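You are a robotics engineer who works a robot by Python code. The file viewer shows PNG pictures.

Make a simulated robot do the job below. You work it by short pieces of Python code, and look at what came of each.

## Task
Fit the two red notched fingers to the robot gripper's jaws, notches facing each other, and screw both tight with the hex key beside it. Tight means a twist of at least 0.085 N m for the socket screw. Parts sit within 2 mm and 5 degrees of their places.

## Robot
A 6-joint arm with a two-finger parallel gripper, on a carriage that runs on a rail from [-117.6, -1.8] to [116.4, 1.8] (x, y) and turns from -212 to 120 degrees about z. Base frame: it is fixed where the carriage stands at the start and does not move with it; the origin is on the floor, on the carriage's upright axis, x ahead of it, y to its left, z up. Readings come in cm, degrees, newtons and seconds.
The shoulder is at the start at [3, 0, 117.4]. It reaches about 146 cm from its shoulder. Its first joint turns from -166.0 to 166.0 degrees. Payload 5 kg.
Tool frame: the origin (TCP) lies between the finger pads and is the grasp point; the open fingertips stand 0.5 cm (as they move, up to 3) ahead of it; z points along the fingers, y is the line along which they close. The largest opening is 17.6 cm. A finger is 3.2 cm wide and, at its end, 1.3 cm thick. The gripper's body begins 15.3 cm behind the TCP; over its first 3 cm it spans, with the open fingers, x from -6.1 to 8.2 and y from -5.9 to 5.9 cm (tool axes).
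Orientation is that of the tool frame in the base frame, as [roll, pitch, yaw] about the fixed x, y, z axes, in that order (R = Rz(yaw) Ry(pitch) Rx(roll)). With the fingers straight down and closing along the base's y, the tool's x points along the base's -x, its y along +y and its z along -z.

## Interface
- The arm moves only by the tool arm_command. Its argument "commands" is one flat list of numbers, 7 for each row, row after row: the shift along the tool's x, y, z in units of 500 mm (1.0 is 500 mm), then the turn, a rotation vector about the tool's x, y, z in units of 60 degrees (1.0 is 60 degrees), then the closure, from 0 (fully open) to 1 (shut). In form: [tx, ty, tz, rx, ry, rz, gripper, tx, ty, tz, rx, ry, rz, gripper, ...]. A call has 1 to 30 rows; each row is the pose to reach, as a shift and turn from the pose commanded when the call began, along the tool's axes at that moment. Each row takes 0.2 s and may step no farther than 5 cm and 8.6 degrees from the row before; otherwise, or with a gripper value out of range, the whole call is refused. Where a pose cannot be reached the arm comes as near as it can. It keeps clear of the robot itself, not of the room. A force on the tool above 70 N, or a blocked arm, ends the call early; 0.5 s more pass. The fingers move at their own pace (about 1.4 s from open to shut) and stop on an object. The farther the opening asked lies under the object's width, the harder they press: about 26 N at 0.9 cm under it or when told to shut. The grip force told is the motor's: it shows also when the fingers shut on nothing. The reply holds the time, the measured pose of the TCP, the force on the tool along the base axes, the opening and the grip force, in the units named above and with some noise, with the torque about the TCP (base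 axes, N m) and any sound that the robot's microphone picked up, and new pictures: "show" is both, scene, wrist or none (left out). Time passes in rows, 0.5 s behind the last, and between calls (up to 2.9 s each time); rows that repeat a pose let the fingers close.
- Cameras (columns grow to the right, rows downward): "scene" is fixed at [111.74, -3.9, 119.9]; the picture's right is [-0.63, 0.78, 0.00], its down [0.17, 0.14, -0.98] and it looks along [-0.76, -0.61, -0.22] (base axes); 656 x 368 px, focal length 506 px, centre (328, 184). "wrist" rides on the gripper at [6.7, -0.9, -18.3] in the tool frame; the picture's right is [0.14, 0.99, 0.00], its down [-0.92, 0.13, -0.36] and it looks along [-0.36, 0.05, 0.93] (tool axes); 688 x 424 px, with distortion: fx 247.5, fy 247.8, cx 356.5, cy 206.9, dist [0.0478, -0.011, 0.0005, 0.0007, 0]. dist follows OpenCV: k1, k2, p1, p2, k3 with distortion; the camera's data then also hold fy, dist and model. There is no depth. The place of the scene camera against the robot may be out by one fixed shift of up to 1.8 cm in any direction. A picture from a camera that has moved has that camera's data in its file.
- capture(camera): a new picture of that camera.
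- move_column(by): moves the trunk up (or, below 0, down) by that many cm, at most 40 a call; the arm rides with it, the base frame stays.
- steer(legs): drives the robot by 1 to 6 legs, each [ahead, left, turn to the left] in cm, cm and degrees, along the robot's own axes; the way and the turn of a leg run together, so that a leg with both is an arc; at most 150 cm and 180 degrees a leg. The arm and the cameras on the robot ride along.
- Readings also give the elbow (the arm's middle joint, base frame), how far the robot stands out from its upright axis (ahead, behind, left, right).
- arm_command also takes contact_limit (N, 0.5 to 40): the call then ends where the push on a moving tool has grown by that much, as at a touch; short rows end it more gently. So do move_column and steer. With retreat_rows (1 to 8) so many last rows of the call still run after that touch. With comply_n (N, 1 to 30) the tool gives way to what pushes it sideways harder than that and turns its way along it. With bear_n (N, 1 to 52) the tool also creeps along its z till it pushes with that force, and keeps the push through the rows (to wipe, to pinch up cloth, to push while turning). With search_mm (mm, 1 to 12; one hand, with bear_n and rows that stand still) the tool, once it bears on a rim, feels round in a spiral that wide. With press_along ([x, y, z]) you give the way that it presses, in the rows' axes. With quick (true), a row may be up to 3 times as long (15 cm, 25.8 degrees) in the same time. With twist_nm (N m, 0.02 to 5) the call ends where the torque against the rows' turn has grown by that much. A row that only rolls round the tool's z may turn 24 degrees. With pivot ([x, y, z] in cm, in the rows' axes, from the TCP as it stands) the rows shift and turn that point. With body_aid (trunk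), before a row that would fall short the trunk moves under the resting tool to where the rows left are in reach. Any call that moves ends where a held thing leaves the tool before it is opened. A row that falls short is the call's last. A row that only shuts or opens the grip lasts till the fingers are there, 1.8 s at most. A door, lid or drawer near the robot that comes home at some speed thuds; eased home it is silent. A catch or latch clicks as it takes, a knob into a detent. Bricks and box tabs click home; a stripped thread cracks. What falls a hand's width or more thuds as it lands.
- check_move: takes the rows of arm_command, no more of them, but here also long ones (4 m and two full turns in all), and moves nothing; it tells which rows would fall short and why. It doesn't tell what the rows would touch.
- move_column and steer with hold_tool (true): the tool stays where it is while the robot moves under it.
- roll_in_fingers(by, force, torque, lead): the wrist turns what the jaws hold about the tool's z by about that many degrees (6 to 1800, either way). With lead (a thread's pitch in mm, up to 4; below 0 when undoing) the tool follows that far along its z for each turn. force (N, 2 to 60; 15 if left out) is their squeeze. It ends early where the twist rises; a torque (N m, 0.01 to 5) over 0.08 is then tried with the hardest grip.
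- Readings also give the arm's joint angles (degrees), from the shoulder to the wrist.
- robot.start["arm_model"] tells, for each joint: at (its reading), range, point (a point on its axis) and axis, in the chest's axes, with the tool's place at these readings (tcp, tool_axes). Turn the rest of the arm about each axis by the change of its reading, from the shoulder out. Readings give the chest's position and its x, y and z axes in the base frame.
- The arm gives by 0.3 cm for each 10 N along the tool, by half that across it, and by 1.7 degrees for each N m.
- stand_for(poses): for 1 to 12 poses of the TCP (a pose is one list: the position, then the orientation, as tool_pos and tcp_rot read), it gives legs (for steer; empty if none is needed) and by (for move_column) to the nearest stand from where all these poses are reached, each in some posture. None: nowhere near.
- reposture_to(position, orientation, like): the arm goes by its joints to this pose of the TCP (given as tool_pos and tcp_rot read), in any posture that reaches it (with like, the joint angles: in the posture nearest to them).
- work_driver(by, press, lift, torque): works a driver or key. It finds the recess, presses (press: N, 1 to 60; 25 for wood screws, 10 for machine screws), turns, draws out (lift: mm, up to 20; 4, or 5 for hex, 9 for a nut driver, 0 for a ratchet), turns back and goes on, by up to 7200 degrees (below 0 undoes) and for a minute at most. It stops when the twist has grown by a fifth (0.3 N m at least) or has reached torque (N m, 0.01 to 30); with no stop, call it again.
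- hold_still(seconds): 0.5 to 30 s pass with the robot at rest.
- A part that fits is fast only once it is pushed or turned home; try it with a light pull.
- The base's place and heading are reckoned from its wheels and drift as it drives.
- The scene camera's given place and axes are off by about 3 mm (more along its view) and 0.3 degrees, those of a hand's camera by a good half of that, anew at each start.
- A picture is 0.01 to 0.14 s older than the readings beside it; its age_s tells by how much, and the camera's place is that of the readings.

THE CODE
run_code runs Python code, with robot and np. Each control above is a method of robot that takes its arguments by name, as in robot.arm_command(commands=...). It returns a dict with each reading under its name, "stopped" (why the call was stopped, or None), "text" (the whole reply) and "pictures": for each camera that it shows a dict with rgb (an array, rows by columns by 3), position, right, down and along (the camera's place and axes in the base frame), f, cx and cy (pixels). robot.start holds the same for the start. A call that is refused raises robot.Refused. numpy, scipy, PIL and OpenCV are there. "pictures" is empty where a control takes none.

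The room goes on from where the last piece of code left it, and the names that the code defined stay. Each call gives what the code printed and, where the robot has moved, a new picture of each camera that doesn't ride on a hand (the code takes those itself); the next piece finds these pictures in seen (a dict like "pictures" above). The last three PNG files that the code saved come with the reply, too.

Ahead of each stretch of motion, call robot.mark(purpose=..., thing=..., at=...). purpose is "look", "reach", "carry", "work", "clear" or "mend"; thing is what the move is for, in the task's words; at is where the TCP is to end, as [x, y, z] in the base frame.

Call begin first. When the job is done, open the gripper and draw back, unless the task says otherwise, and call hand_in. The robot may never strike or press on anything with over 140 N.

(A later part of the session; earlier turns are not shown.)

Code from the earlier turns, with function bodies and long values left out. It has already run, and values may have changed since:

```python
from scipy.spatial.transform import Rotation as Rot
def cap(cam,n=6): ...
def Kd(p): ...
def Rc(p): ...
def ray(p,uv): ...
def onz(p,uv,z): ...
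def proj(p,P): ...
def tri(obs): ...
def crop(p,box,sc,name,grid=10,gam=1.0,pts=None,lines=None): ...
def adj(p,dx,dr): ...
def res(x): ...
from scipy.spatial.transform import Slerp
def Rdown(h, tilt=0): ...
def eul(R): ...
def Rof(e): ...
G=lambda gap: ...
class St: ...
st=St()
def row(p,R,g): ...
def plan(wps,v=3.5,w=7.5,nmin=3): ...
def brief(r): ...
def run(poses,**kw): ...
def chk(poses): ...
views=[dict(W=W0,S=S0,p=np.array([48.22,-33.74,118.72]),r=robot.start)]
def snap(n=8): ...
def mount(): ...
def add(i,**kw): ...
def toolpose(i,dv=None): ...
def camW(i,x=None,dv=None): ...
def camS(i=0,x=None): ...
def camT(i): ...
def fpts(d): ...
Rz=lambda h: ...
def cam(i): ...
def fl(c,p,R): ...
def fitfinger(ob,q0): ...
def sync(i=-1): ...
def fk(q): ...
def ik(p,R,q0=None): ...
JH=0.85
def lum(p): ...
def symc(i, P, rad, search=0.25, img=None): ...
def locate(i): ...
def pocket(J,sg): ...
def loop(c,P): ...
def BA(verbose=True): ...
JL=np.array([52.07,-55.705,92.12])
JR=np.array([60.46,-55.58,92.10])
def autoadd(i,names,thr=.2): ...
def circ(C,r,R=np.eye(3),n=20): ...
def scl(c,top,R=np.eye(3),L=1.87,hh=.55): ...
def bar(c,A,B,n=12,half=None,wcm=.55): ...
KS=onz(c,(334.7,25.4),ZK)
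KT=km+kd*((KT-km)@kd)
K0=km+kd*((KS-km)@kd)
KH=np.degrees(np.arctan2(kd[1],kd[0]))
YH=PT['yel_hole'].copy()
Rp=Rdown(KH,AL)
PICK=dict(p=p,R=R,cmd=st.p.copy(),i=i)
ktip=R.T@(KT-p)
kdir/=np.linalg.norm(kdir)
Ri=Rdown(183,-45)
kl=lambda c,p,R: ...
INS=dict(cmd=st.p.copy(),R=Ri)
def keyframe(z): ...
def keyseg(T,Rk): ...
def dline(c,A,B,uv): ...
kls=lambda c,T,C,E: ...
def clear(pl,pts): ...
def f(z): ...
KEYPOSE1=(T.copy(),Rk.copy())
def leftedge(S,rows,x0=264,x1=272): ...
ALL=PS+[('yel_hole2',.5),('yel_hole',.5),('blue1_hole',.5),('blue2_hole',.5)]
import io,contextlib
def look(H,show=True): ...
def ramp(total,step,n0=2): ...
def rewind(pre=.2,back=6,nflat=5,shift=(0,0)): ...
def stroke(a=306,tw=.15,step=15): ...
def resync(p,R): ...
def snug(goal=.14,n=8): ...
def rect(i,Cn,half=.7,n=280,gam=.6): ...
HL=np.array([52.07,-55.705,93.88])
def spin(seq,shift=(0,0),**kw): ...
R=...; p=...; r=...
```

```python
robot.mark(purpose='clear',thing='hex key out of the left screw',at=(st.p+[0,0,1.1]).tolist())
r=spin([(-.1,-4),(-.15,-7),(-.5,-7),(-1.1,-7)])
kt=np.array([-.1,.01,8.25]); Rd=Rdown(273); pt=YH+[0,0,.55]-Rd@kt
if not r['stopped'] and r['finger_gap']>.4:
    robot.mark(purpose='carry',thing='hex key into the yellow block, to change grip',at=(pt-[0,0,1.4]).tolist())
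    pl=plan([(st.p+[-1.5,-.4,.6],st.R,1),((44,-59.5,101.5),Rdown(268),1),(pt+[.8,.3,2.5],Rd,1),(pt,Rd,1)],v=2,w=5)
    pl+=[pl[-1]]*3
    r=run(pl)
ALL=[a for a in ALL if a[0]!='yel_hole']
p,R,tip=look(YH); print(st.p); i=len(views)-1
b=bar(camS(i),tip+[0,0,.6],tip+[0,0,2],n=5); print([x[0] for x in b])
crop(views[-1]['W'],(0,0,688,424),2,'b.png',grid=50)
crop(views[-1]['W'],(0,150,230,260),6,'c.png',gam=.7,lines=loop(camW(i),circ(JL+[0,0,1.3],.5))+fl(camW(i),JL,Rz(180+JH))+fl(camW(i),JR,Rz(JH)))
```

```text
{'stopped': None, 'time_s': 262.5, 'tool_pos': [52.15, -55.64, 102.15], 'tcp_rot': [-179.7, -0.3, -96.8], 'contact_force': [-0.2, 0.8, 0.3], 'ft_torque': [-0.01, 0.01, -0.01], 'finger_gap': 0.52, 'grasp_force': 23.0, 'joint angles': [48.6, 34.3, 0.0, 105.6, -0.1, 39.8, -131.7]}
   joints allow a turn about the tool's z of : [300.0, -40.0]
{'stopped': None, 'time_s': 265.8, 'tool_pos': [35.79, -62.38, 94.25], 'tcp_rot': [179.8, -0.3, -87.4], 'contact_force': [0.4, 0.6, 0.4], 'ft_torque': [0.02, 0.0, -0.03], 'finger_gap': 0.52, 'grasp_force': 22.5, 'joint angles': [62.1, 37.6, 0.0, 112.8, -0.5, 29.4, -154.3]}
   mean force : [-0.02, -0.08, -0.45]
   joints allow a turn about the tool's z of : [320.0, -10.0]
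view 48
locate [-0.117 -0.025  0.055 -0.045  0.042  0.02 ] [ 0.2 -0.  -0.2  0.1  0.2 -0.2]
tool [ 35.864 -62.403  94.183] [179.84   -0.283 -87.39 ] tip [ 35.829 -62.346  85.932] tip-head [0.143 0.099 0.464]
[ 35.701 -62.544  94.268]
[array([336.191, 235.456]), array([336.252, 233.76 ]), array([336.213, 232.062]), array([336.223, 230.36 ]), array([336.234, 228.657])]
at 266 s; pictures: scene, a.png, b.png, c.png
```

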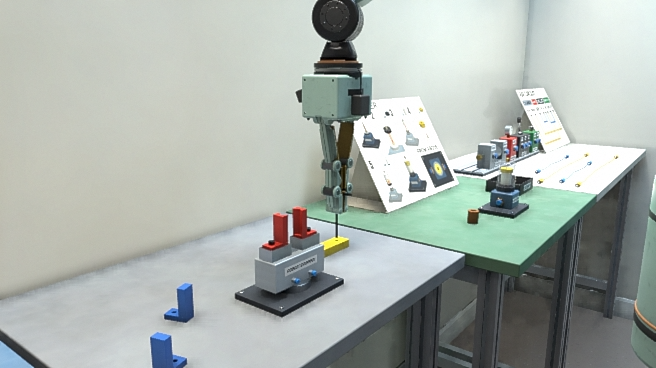

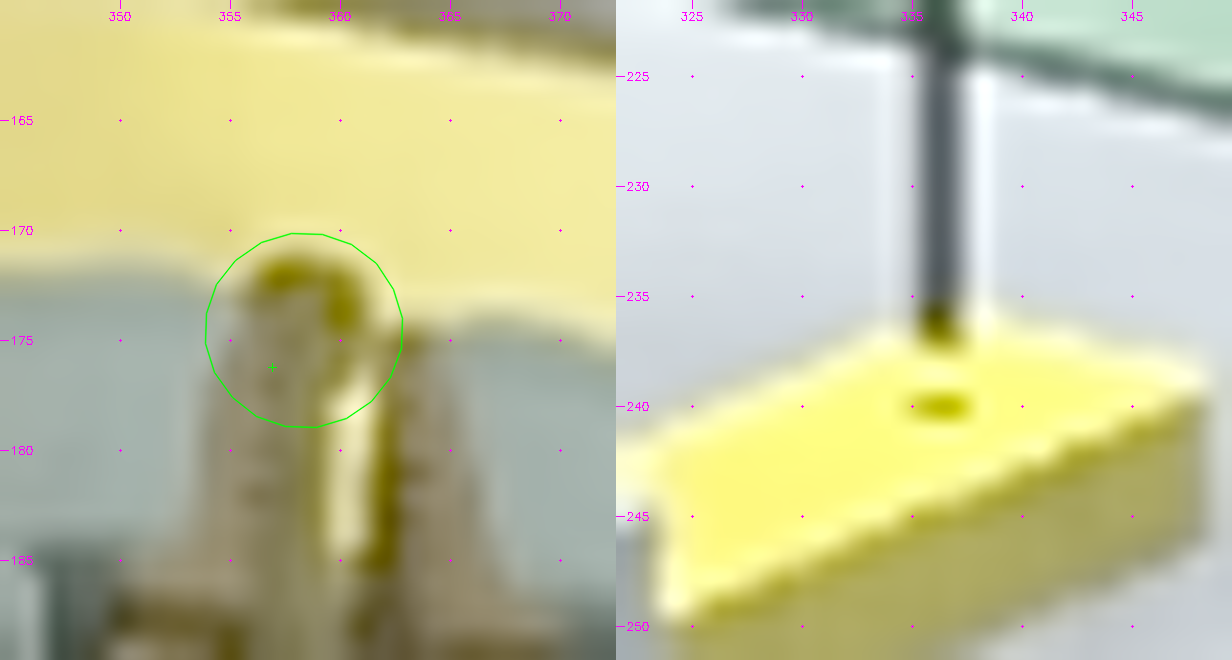

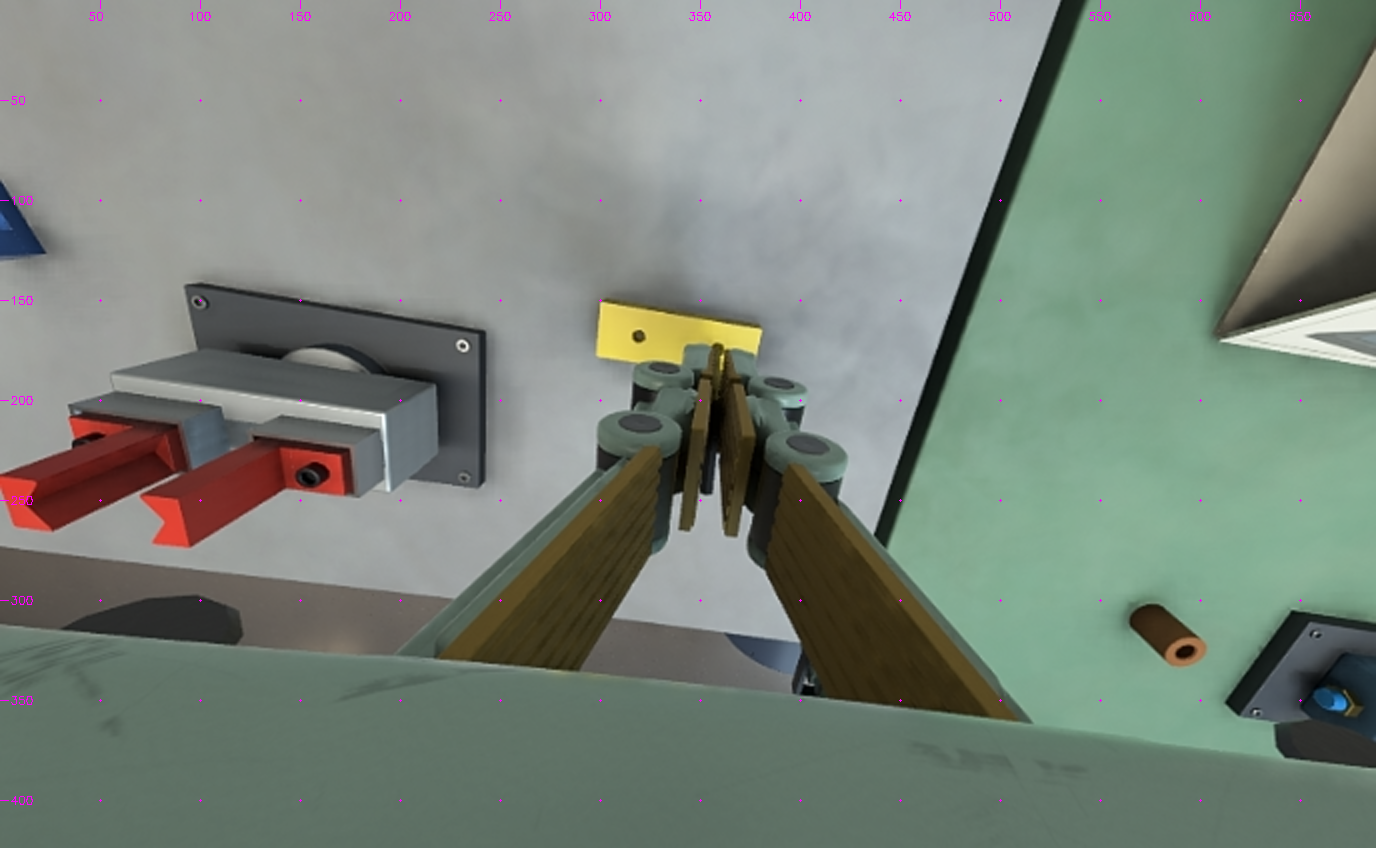

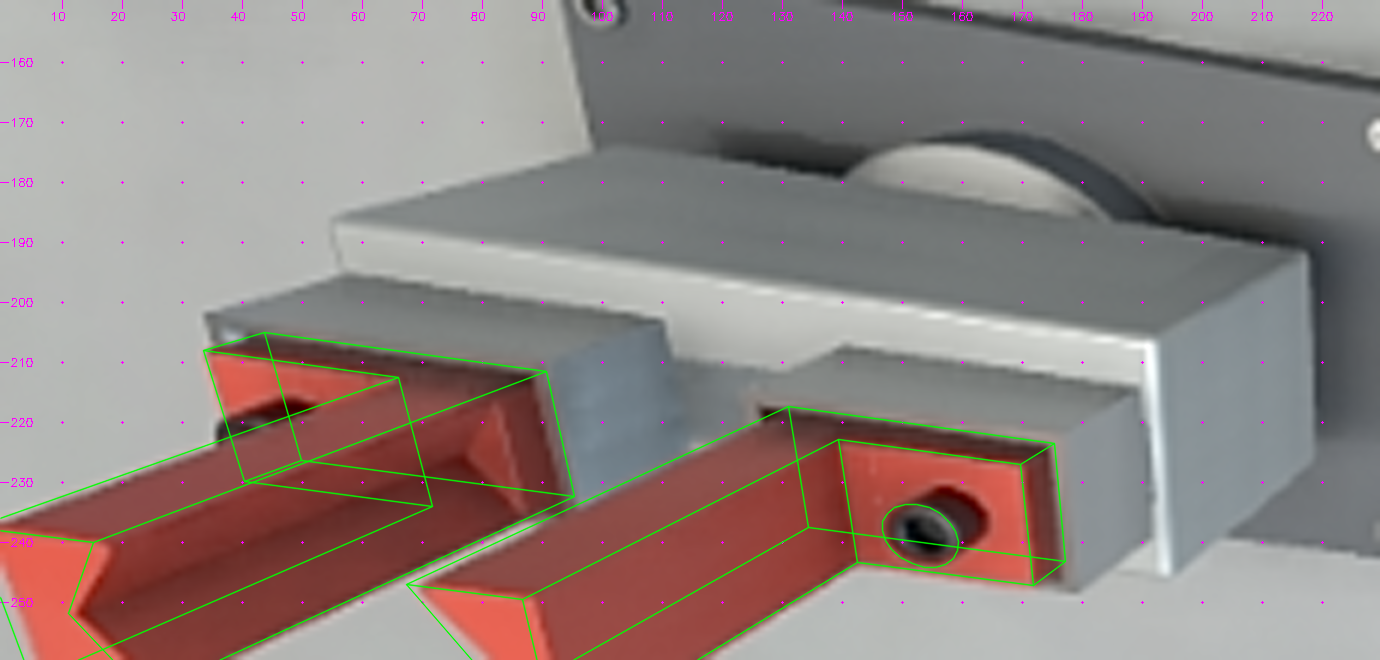

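```python
p0=st.p+[-.125,-.08,0]
r=run([(p0-[0,0,d],Rd,1) for d in (.1,.2,.28,.36,.46,.6,.75,.9,1.05,1.2,1.3,1.4,1.5,1.6,1.7)],contact_limit=3)
p,R,tip=look(YH)
```

```text
time_s: 267.9
tool_pos: [35.38, -62.58, 93.63]
tcp_rot: [-179.5, -0.4, -87.4]
contact_force: [-0.1, -1.4, 0.3]
ft_torque: [-0.03, 0.0, 0.0]
finger_gap: 0.49
grasp_force: 22.8
joint angles: [62.7, 37.9, 0.0, 113.1, 0.7, 28.4, -156.0]
elbow: [22.86, -38.49, 165.79]
joints allow a turn about the tool's z of: [320.0, -10.0]
trunk travel left (down, up): [-14.1, 20.9]
robot x, y, heading: [0.11, -0.17, -0.0]
stands out: [139.6, 140.8, 33.9, 71.4]
chest position: [-0.01, -0.02, 117.45]
chest axes: [[1.0, 0.0, 0.0], [0.0, 1.0, 0.0], [0.0, 0.0, 1.0]]
stopped in row 8: the force on the tool changed by as much as was asked; the commanded pose now lies on the row's line, as far along as the tool got
{'stopped': "stopped in row 8: the force on the tool changed by as much as was asked; the commanded pose now lies on the row's line, as far along as the tool got", 'time_s': 267.9, 'tool_pos': [35.38, -62.58, 93.63], 'tcp_rot': [-179.5, -0.4, -87.4], 'contact_force': [-0.1, -1.4, 0.3], 'ft_torque': [-0.03, 0.0, 0.0], 'finger_gap': 0.49, 'grasp_force': 22.8, 'joint angles': [62.7, 37.9, 0.0, 113.1, 0.7, 28.4, -156.0]}
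   joints allow a turn about the tool's z of : [320.0, -10.0]
   stopped in row 8 : the force on the tool changed by as much as was asked; the commanded pose now lies on the row's line, as far along as the tool got
view 49
locate [-0.105 -0.073 -0.027 -0.055  0.021 -0.01 ] [-0.1 -0.   0.1 -0.2]
tool [ 35.508 -62.583  93.654] [-179.442   -0.364  -87.42 ] tip [ 35.576 -62.532  85.404] tip-head [-0.109 -0.087 -0.064]
at 268 s; pictures: scene, a.png
```

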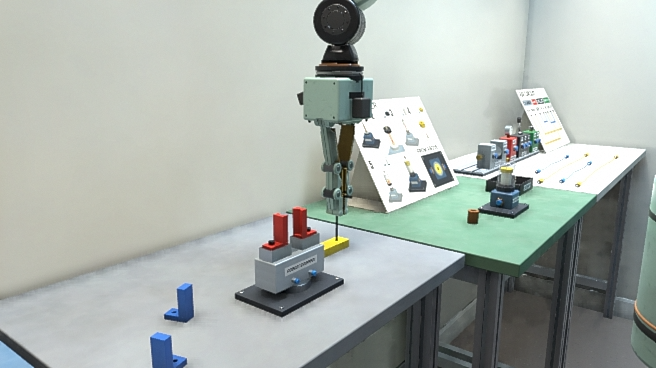

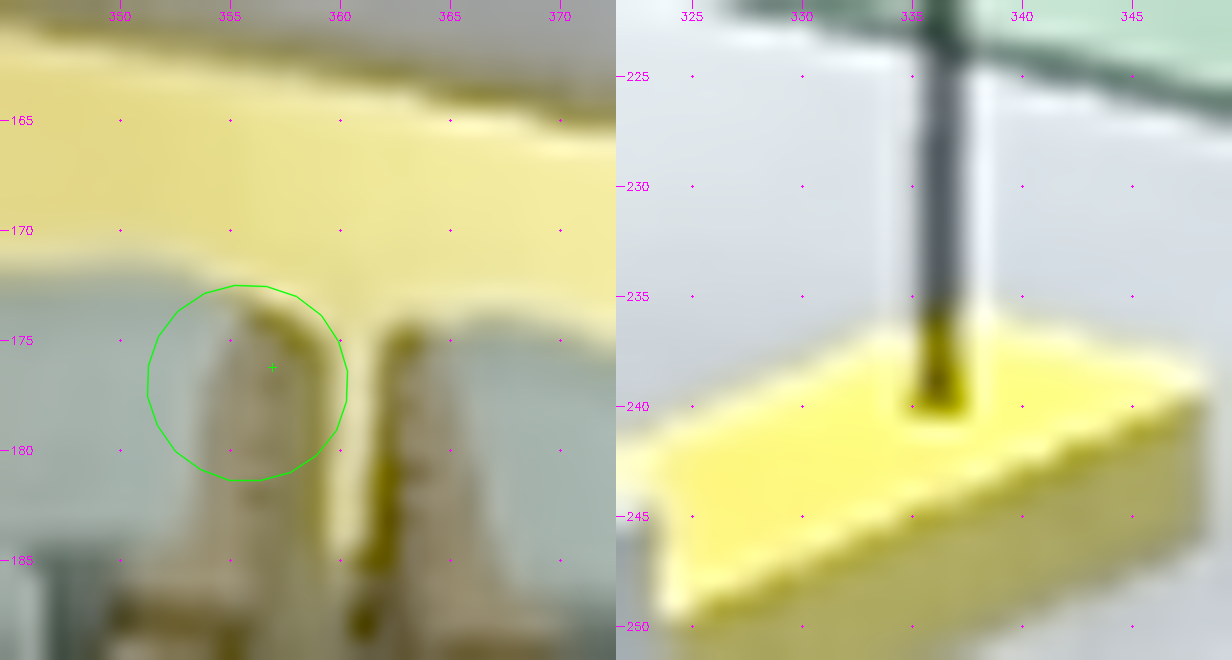

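```python
st.p=np.r_[p0[:2],93.65]
p0=st.p+[.075,.065,0]
r=run([(p0-[0,0,d],Rd,1) for d in (-.08,-.05,.03,.12,.25,.4,.55,.7,.8,.9,1.0,1.1,1.2)],contact_limit=3)
p,R,tip=look(YH)
```

```text
time_s: 270.6
tool_pos: [35.76, -62.5, 92.93]
tcp_rot: [-179.5, -0.3, -87.4]
contact_force: [0.0, -0.1, -0.5]
ft_torque: [-0.02, 0.01, -0.02]
finger_gap: 0.49
grasp_force: 22.3
joint angles: [62.6, 38.5, 0.0, 113.2, 0.7, 27.7, -155.8]
elbow: [23.16, -39.16, 165.32]
joints allow a turn about the tool's z of: [320.0, -10.0]
trunk travel left (down, up): [-14.1, 20.9]
robot x, y, heading: [0.11, -0.17, -0.0]
stands out: [139.6, 140.8, 33.9, 71.3]
chest position: [-0.01, -0.02, 117.45]
chest axes: [[1.0, 0.0, 0.0], [0.0, 1.0, 0.0], [0.0, 0.0, 1.0]]
stopped in row 11: the force on the tool changed by as much as was asked; the commanded pose now lies on the row's line, as far along as the tool got
{'stopped': "stopped in row 11: the force on the tool changed by as much as was asked; the commanded pose now lies on the row's line, as far along as the tool got", 'time_s': 270.6, 'tool_pos': [35.76, -62.5, 92.93], 'tcp_rot': [-179.5, -0.3, -87.4], 'contact_force': [0.0, -0.1, -0.5], 'ft_torque': [-0.02, 0.01, -0.02], 'finger_gap': 0.49, 'grasp_force': 22.3, 'joint angles': [62.6, 38.5, 0.0, 113.2, 0.7, 27.7, -155.8]}
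   joints allow a turn about the tool's z of : [320.0, -10.0]
   stopped in row 11 : the force on the tool changed by as much as was asked; the commanded pose now lies on the row's line, as far along as the tool got
view 50
locate [-0.123 -0.032 -0.074 -0.063  0.099 -0.012] [ 0.3 -0.2 -0.   0.1  0.3 -0.1]
tool [ 35.695 -62.547  92.903] [-179.539   -0.314  -87.347] tip [ 35.749 -62.49   84.653] tip-head [ 0.063 -0.045 -0.815]
at 271 s; pictures: scene, a.png
```

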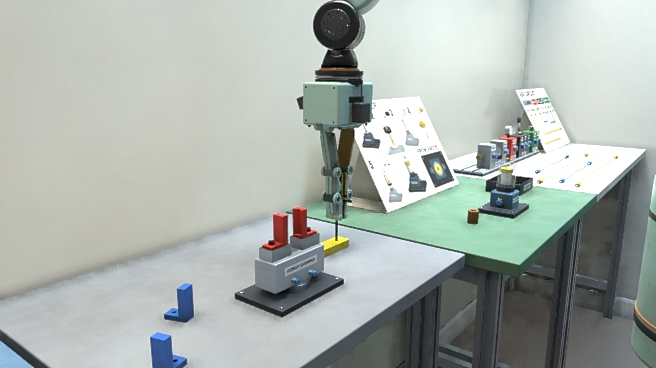

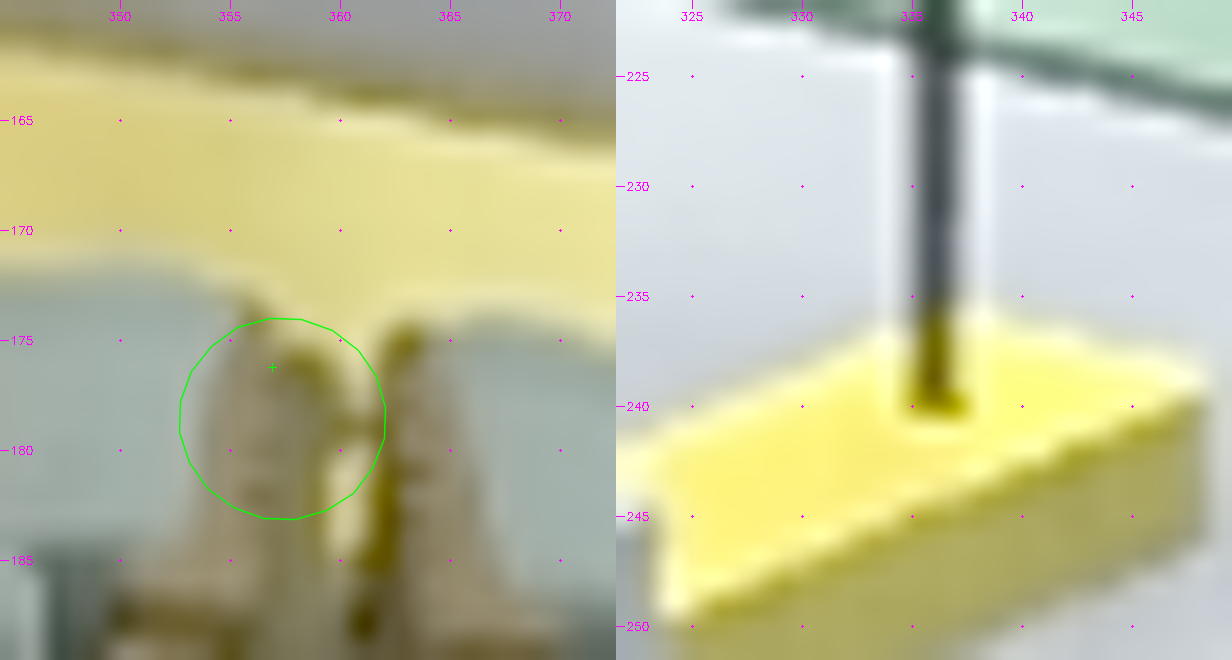

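```python
st.p=np.r_[p0[:2],92.92]
piv=np.array([-.1,0,7.85]); Cp=st.p+Rd@piv+[0,0,.02]
pl=[(Cp-Rdown(273,a)@piv,Rdown(273,a),1) for a in (1.5,4,7,9,9.5)]
r=run(pl)
robot.mark(purpose='clear',thing='hex key standing in the yellow block',at=(st.p-st.R[:,2]*5).tolist())
r=run([(st.p,st.R,G(2.6))])
v=snap(); i=len(views)-1
with contextlib.redirect_stdout(io.StringIO()): autoadd(i,ALL,thr=.13)
p,R=locate(i)
T,Rk=KEYPOSE1; T,C,E=keyseg(T,Rk)
crop(v['W'],(310,130,420,265),8,'b.png',gam=.8,lines=kls(camW(i),T,C,E))
crop(v['S'],(300,150,390,260),9,'c.png',lines=kls(camS(i),T,C,E))
Rg=Rk@Rdown(273).T@Ri; pg=T-Rg@ktip; print(pg,ik(pg,Rg,[84,45,122,80,46,-162]))
```

```text
{'stopped': None, 'time_s': 271.8, 'tool_pos': [35.64, -61.11, 92.83], 'tcp_rot': [-179.8, -10.0, -87.4], 'contact_force': [0.1, 0.1, -0.3], 'ft_torque': [-0.08, -0.02, -0.01], 'finger_gap': 0.49, 'grasp_force': 22.4, 'joint angles': [59.8, 36.1, 0.0, 121.4, -18.4, 14.2, -135.0]}
   joints allow a turn about the tool's z of : [310.0, -30.0]
{'stopped': None, 'time_s': 272.6, 'tool_pos': [35.65, -61.11, 92.83], 'tcp_rot': [-179.9, -9.9, -87.3], 'contact_force': [-0.3, -0.7, -0.8], 'ft_torque': [-0.04, 0.03, 0.0], 'finger_gap': 2.59, 'grasp_force': 0.1, 'joint angles': [59.8, 36.1, 0.0, 121.4, -18.2, 14.3, -135.2]}
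   mean force : [-0.15, -0.15, -0.3]
   joints allow a turn about the tool's z of : [310.0, -30.0]
view 51
locate [-0.091 -0.136  0.021 -0.044  0.031 -0.048] [ 0.1 -0.1 -0.1 -0.1  0.2 -0.2]
[ 32.703 -61.141  91.451] [  84.088   44.288  130.529  100.834   45.334 -189.979]
at 273 s; pictures: scene, b.png, c.png
```

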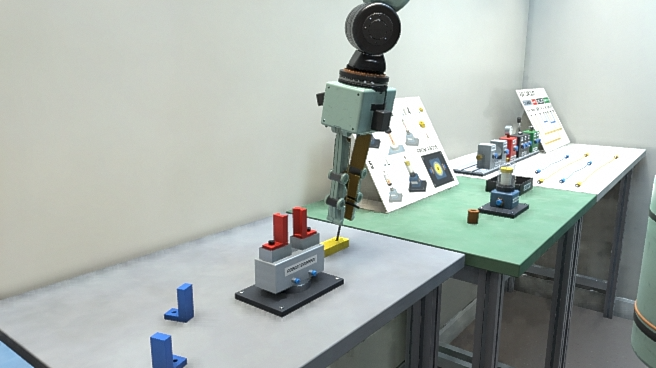

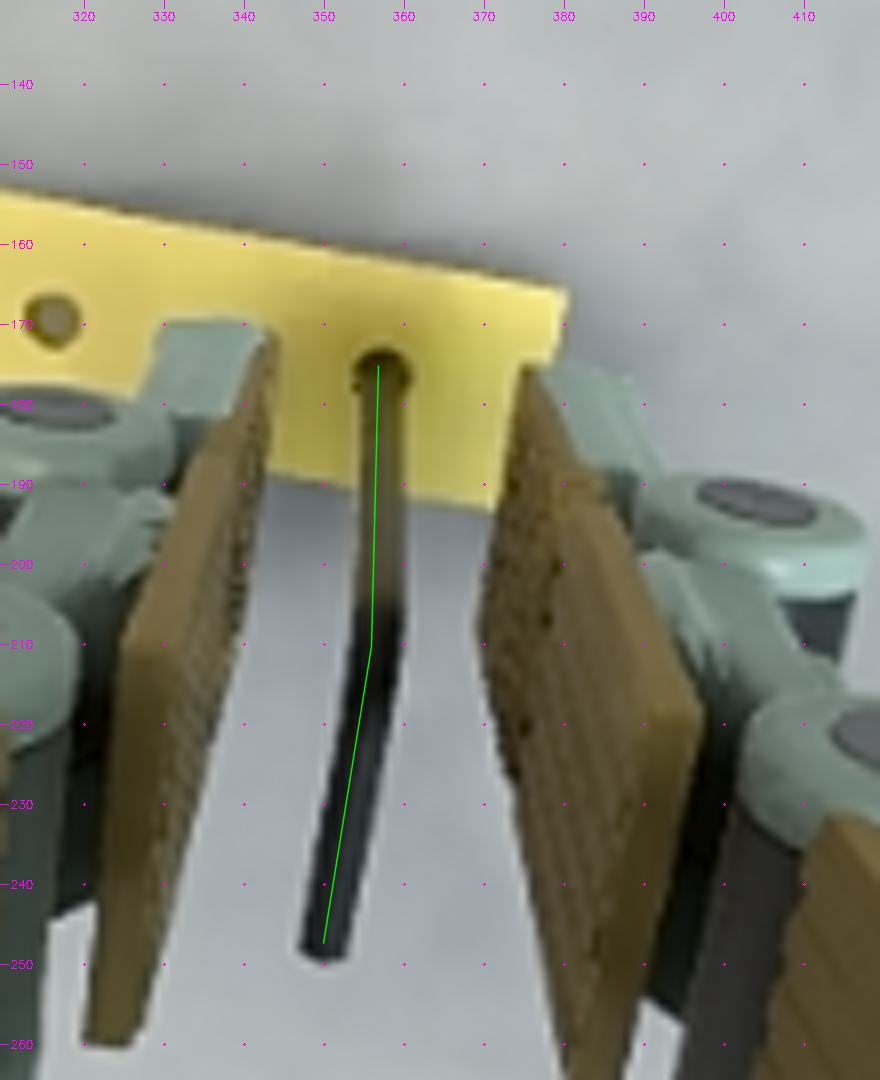

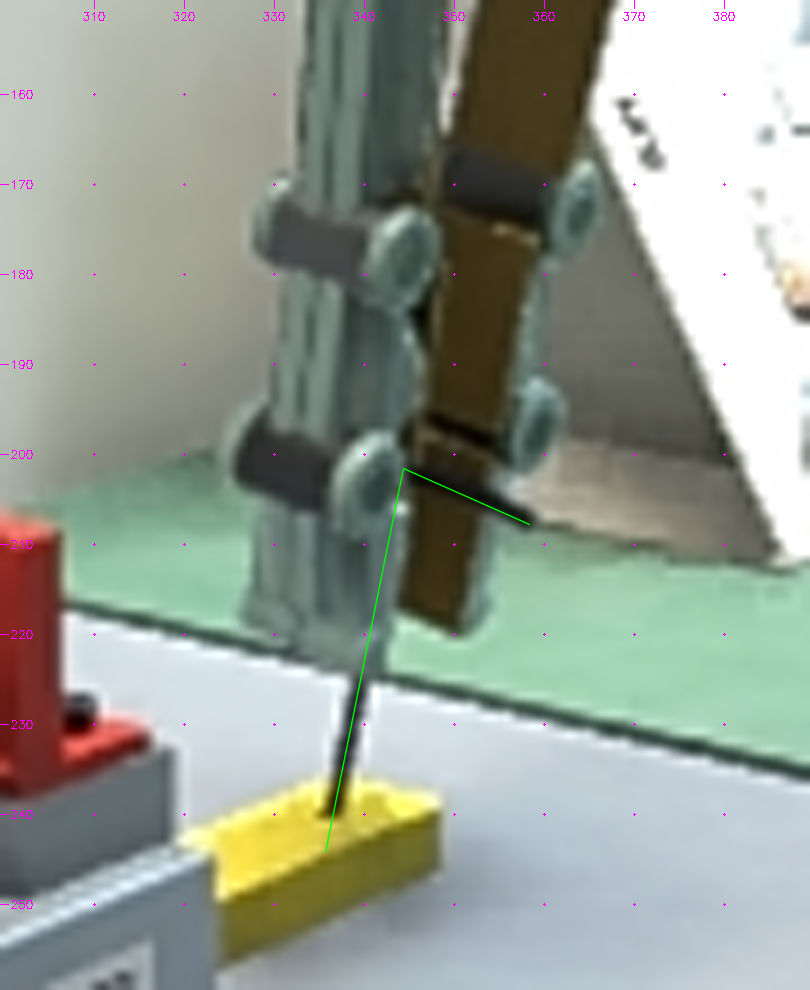

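```python
kp=np.vstack([np.linspace(T,C,30),np.linspace(C,E,12)])
st.p=(st.p+p)/2; st.R=Rot.from_matrix([st.R,R]).mean().as_matrix()
pg=np.array([35.68,-62.45,84.63])-Ri@ktip+[.12,.1,0]; print(pg,INS['cmd'])
sl=Slerp([0,1],Rot.from_matrix([Ri,st.R])); ph=st.p-st.R[:,2]*4.9
wp=[(ph,st.R,G(2.6)),(ph+[-.6,0,1.0],sl(.88).as_matrix(),G(2.8)),((31.0,-62,98.2),sl(.35).as_matrix(),G(4.2)),(pg-Ri[:,2]*3,Ri,G(4.6)),(pg,Ri,G(4.6))]
pl=plan(wp,v=1.8,w=7); pl+=[pl[-1]]*2; print(len(pl),clear(pl,kp).round(1)); chk(pl)
assert clear(pl,kp).min()>.7
robot.mark(purpose='reach',thing='hex key, by its long leg',at=pg.tolist())
r=run(pl)
v=snap(); i=len(views)-1
autoadd(i,[('yel_hole2',.5)])
p,R=locate(i); print(p,eul(R))
L=(np.linspace(T,C,200)-p)@R; m=np.minimum(L[:,0]+1.6,2.8-L[:,2]); print('margin in pad',m.max(),L[m.argmax()])
L0=np.linspace(ktip,ktip-kdir*9.23,200); print('first grip',np.minimum(L0[:,0]+1.6,2.8-L0[:,2]).max())
crop(v['W'],(310,115,420,265),7,'b.png',gam=.8,lines=kls(camW(i),T,C,E))
crop(v['S'],(300,170,380,260),11,'c.png',lines=kls(camS(i),T,C,E))
```

```text
[ 32.839 -62.475  91.601] [ 32.777 -62.44   91.55 ]
23 [1.2 1.2 1.3 1.7 2.2 2.3 2.3 2.3 2.4 2.6 2.9 3.2 3.6 3.8 3.3 2.7 2.1 1.9 1.5 1.1 1.1 1.1 1.1]
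every row is in reach
{'stopped': None, 'time_s': 277.3, 'tool_pos': [32.71, -62.32, 91.49], 'tcp_rot': [180.0, 45.3, -177.2], 'contact_force': [0.7, 0.3, -0.4], 'ft_torque': [-0.02, -0.01, -0.02], 'finger_gap': 4.61, 'grasp_force': 0.1, 'joint angles': [84.5, 45.3, 0.0, 122.3, 80.5, 46.1, -162.7]}
   mean force : [0.53, -0.1, -0.15]
   joints allow a turn about the tool's z of : [330.0, -10.0]
view 52
yel_hole2 (352.77, 179.72) 0.03 pred [352.8 180.5]
locate [ 0.108  0.043  0.024 -0.046  0.001 -0.001] [-0.1  0.1]
[ 32.619 -62.405  91.492] [ 179.932   45.324 -177.269]
margin in pad -0.01040407209647709 [-1.58   1.015  2.81 ]
first grip 0.11140814258754883
at 277 s; pictures: scene, b.png, c.png
```

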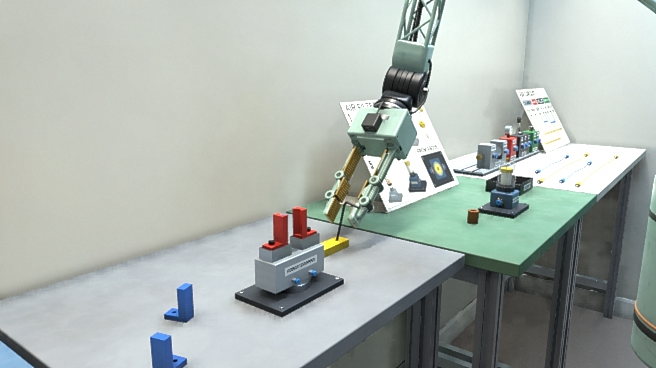

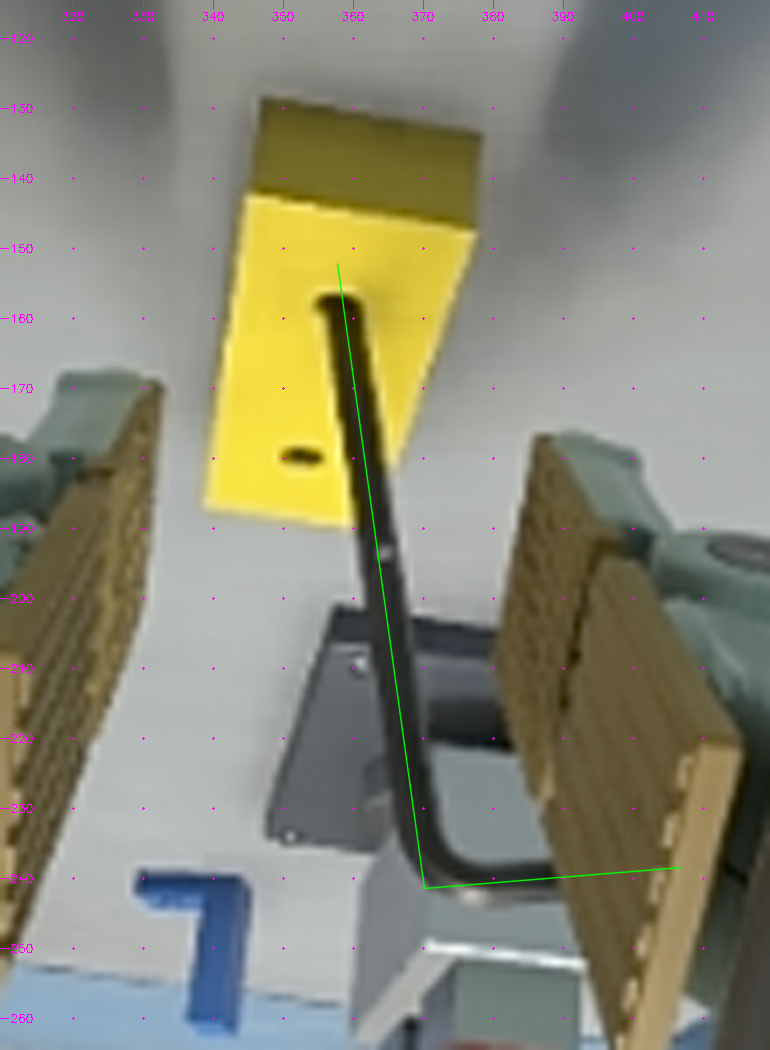

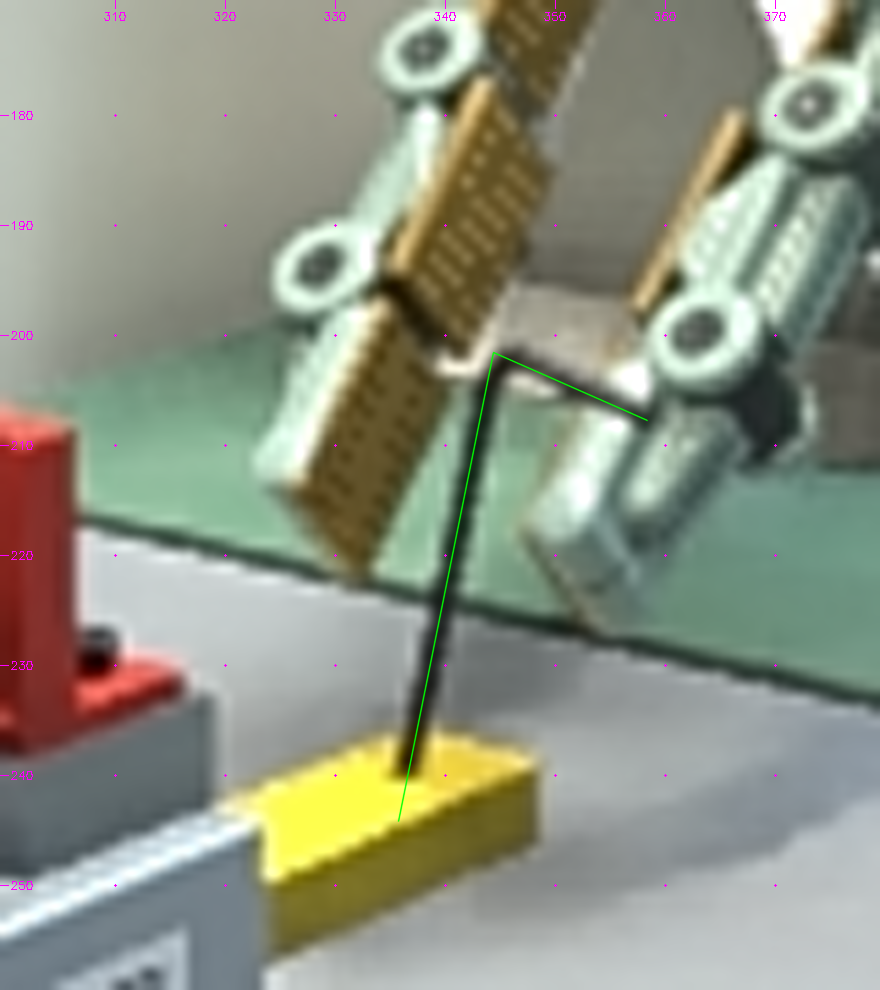

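```python
t=st.p+[.28,.03,0]
r=run([(t,Ri,G(x)) for x in (4.0,3.2,2.6,2.0,1.4)]+[(t,Ri,1)])
v=snap(); i=len(views)-1
p,R=locate(i); print(p,eul(R))
crop(v['W'],(310,115,420,265),7,'b.png',gam=.8,lines=kl(camW(i),p,R))
crop(v['S'],(300,170,380,260),11,'c.png',lines=kl(camS(i),p,R))
```

```text
{'stopped': None, 'time_s': 279.0, 'tool_pos': [33.1, -62.43, 91.41], 'tcp_rot': [-179.8, 45.3, -177.2], 'contact_force': [0.3, -0.8, 0.2], 'ft_torque': [-0.07, 0.01, -0.03], 'finger_gap': 0.66, 'grasp_force': 23.7, 'joint angles': [84.2, 45.4, 0.0, 122.3, 80.9, 46.0, -162.9]}
   mean force : [-0.2, -0.28, 0.01]
   joints allow a turn about the tool's z of : [330.0, -10.0]
view 53
locate [ 0.088 -0.067  0.02  -0.019  0.016 -0.049] []
[ 33.012 -62.363  91.39 ] [-179.838   45.324 -177.157]
at 279 s; pictures: scene, b.png, c.png
```

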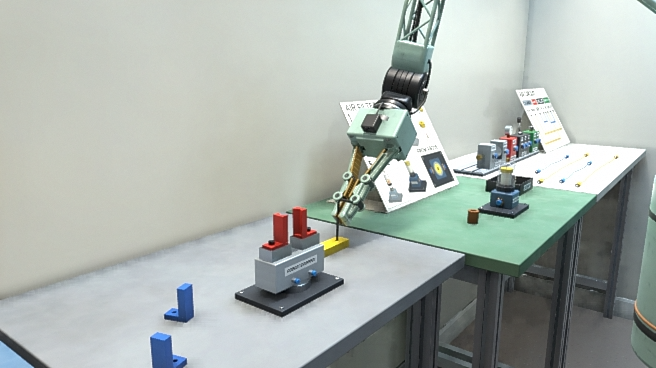

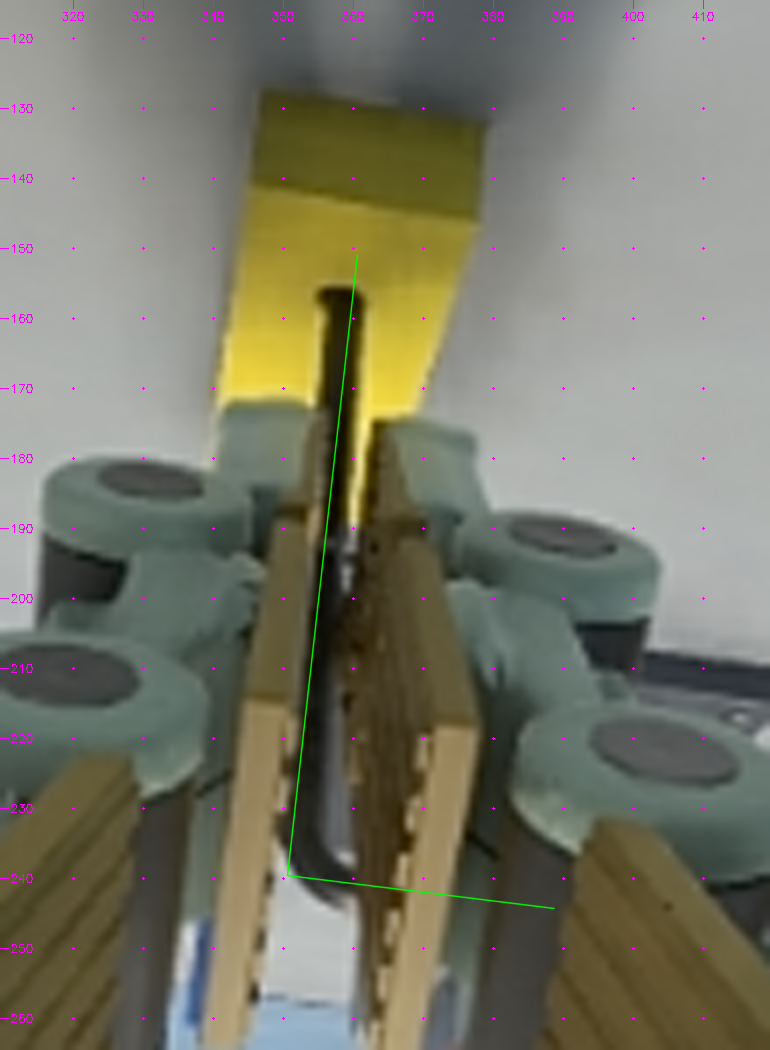

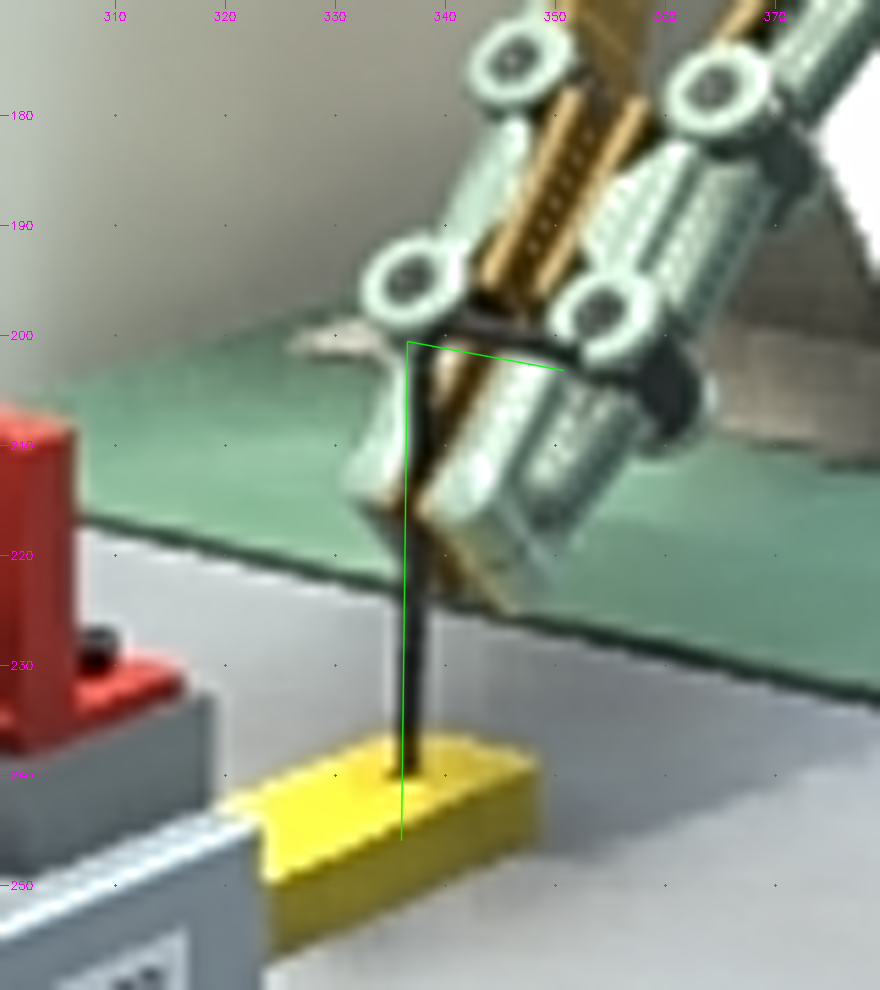

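```python
pe=PICK['cmd'].copy()
qa=ik(st.p+[0,0,3],Ri); qb=ik(pe+[0,0,3.2],Rp,[83,45,129,72,46,7])
wp=[(st.p+[0,0,3],Ri,1)]+[(*fk(qa+(qb-qa)*t),1) for t in np.linspace(0,1,7)[1:]]+[(pe+[0,0,1.0],Rp,1)]
pl=[(st.p+[0,0,.1],Ri,1)]+plan(wp,v=1.1,w=8)
TT=np.array([a[0]+a[1]@ktip for a in pl]); print(len(pl),TT.round(1)[::3]); assert TT[4:-4,2].min()>86; chk(pl)
robot.mark(purpose='carry',thing='hex key back to its place on the table',at=pe.tolist())
r=run(pl)
v=snap(); i=len(views)-1
autoadd(i,[('yel_hole',.5),('yel_hole2',.5)])
p,R=locate(i); print(p,eul(R))
crop(v['W'],(310,115,420,265),7,'b.png',gam=.8,lines=kl(camW(i),p,R))
crop(v['S'],(370,220,440,285),14,'c.png',lines=kl(camS(i),p,R))
```

```text
29 [[ 36.1 -62.3  84.7]
 [ 36.1 -62.3  87.3]
 [ 36.  -60.1  87.2]
 [ 36.2 -56.9  86.8]
 [ 36.6 -54.2  86.9]
 [ 37.2 -51.9  87.1]
 [ 37.9 -50.1  87.4]
 [ 38.5 -48.7  87.6]
 [ 38.8 -47.3  87.5]
 [ 38.9 -47.3  85.6]]
every row is in reach
{'stopped': None, 'time_s': 285.3, 'tool_pos': [32.4, -49.66, 88.0], 'tcp_rot': [179.5, -45.2, 20.4], 'contact_force': [0.4, 0.5, -1.1], 'ft_torque': [0.02, 0.02, 0.0], 'finger_gap': 0.6, 'grasp_force': 23.7, 'joint angles': [83.0, 47.3, 0.0, 129.4, 74.1, 46.1, 4.0]}
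   joints allow a turn about the tool's z of : [160.0, -170.0]
view 54
yel_hole (502.06, 245.63) 0.01 pred [504.6 247. ]
yel_hole2 (510.69, 204.65) 0.01 pred [513.1 206.6]
locate [ 0.041 -0.261 -0.087 -0.001  0.009 -0.079] [ 0.1 -0.1  0.2  0.5]
[ 32.233 -49.623  88.1  ] [179.439 -45.165  20.334]
at 285 s; pictures: scene, b.png, c.png
```

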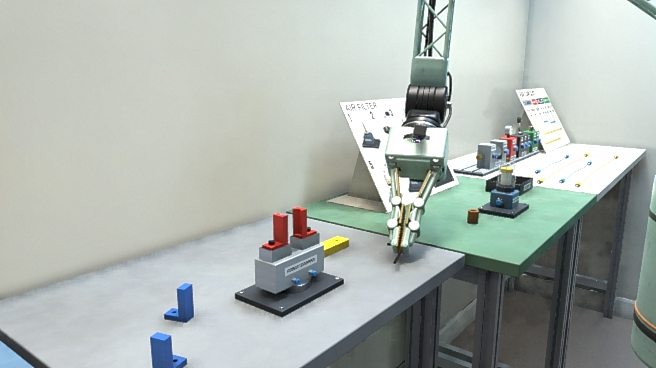

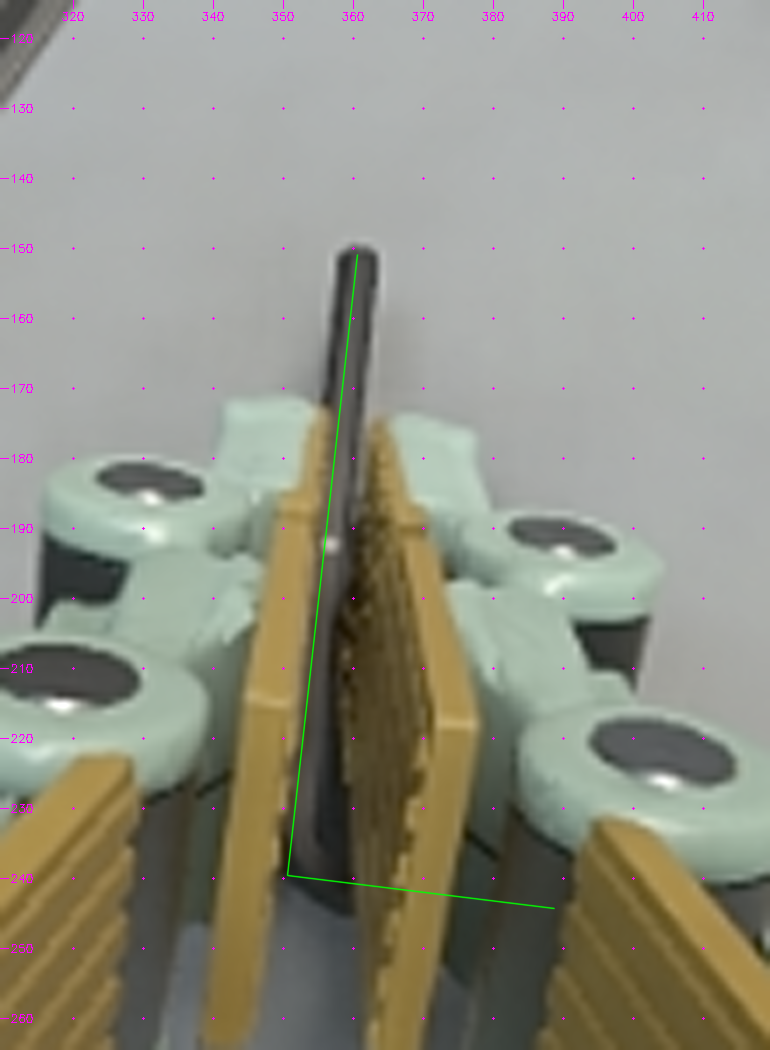

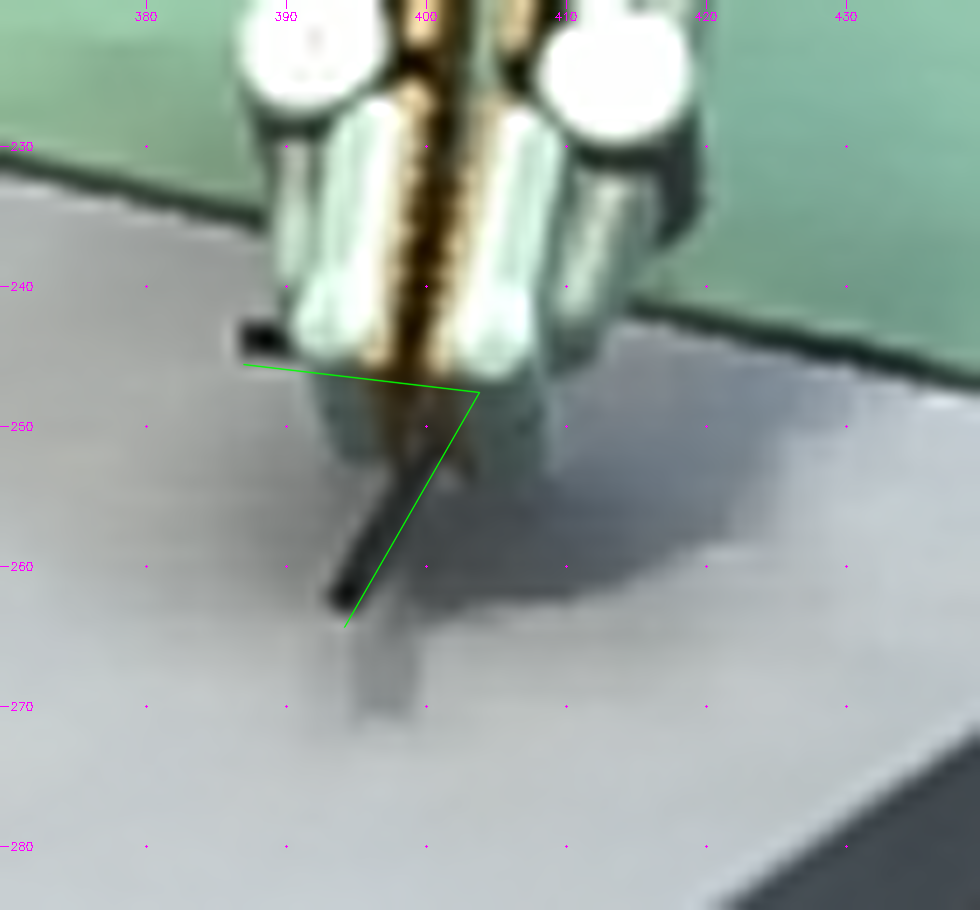

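```python
p0=st.p.copy()
r=run([(p0-[0,0,d],Rp,1) for d in (.25,.5,.68,.8,.86)],contact_limit=3)
robot.mark(purpose='clear',thing='hex key lying on the table',at=(st.p+[2,2,20]).tolist())
r=run([(st.p,Rp,G(1.6))])
pl=plan([(st.p+[0,0,2.5],Rp,G(2.2)),(st.p+[2,2,20],Rdown(KH,35),0)],v=2.5); chk(pl)
r=run(pl)
v=snap(12); i=len(views)-1
autoadd(i,ALL+[('yel_hole',.5)],thr=.13)
p,R=locate(i)
crop(v['W'],(0,0,688,424),2,'a.png',grid=0,lines=[tuple(proj(camW(i),[K0,KT])),tuple(proj(camW(i),[K0,KS]))])
u=proj(camW(i),(JL+JR)/2+[0,0,2])[0].astype(int)
crop(v['W'],(u[0]-55,max(0,u[1]-50),u[0]+55,u[1]+50),9,'b.png',gam=.8,grid=0,lines=fl(camW(i),JL,Rz(180+JH))+fl(camW(i),JR,Rz(JH)))
crop(v['S'],(240,195,420,300),7,'c.png',grid=0)
```

```text
{'stopped': None, 'time_s': 286.5, 'tool_pos': [32.32, -49.6, 87.29], 'tcp_rot': [179.6, -45.3, 20.0], 'contact_force': [0.5, -0.8, 0.4], 'ft_torque': [-0.02, -0.02, -0.02], 'finger_gap': 0.6, 'grasp_force': 24.3, 'joint angles': [83.0, 48.1, 0.0, 129.5, 75.5, 45.8, 2.8]}
   joints allow a turn about the tool's z of : [170.0, -170.0]
{'stopped': None, 'time_s': 287.3, 'tool_pos': [32.31, -49.6, 87.31], 'tcp_rot': [179.6, -45.3, 19.9], 'contact_force': [-0.6, 0.2, 0.4], 'ft_torque': [-0.02, 0.01, -0.04], 'finger_gap': 1.63, 'grasp_force': 0.0, 'joint angles': [82.9, 48.1, 0.0, 129.4, 75.5, 45.8, 2.9]}
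   mean force : [-0.21, 0.07, -0.16]
   joints allow a turn about the tool's z of : [170.0, -170.0]
every row is in reach
{'stopped': None, 'time_s': 290.0, 'tool_pos': [34.15, -47.74, 107.39], 'tcp_rot': [179.8, -35.1, 19.8], 'contact_force': [0.6, -0.3, 0.0], 'ft_torque': [0.06, 0.02, 0.02], 'finger_gap': 17.58, 'grasp_force': 0.1, 'joint angles': [76.3, 24.3, 0.0, 129.5, 54.2, 44.8, 38.2]}
   joints allow a turn about the tool's z of : [130.0, -210.0]
view 55
plate_scr_3 (449.46, 187.74) 0.51 pred [448.5 188.9]
plate_scr_far (404.48, 168.32) 0.4 pred [405.4 168.8]
plate_scr_4 (471.69, 128.86) 0.28 pred [472.9 128.5]
plate_scr_near (433.41, 109.28) 0.54 pred [432.4 110. ]
yel_hole2 (440.59, 243.08) 0.06 pred [442.5 243.6]
blue1_hole (500.75, 94.58) 0.03 pred [502.9  95.1]
blue2_hole (464.79, 45.11) 0.05 pred [466.5  45.5]
yel_hole (431.25, 267.66) 0.05 pred [433.2 268. ]
locate [ 0.056 -0.234  0.047 -0.078 -0.024 -0.092] [ 0.2 -0.2  0.3  0.3 -0.   0.2  0.2 -0. ]
at 290 s; pictures: scene, a.png, b.png, c.png
```

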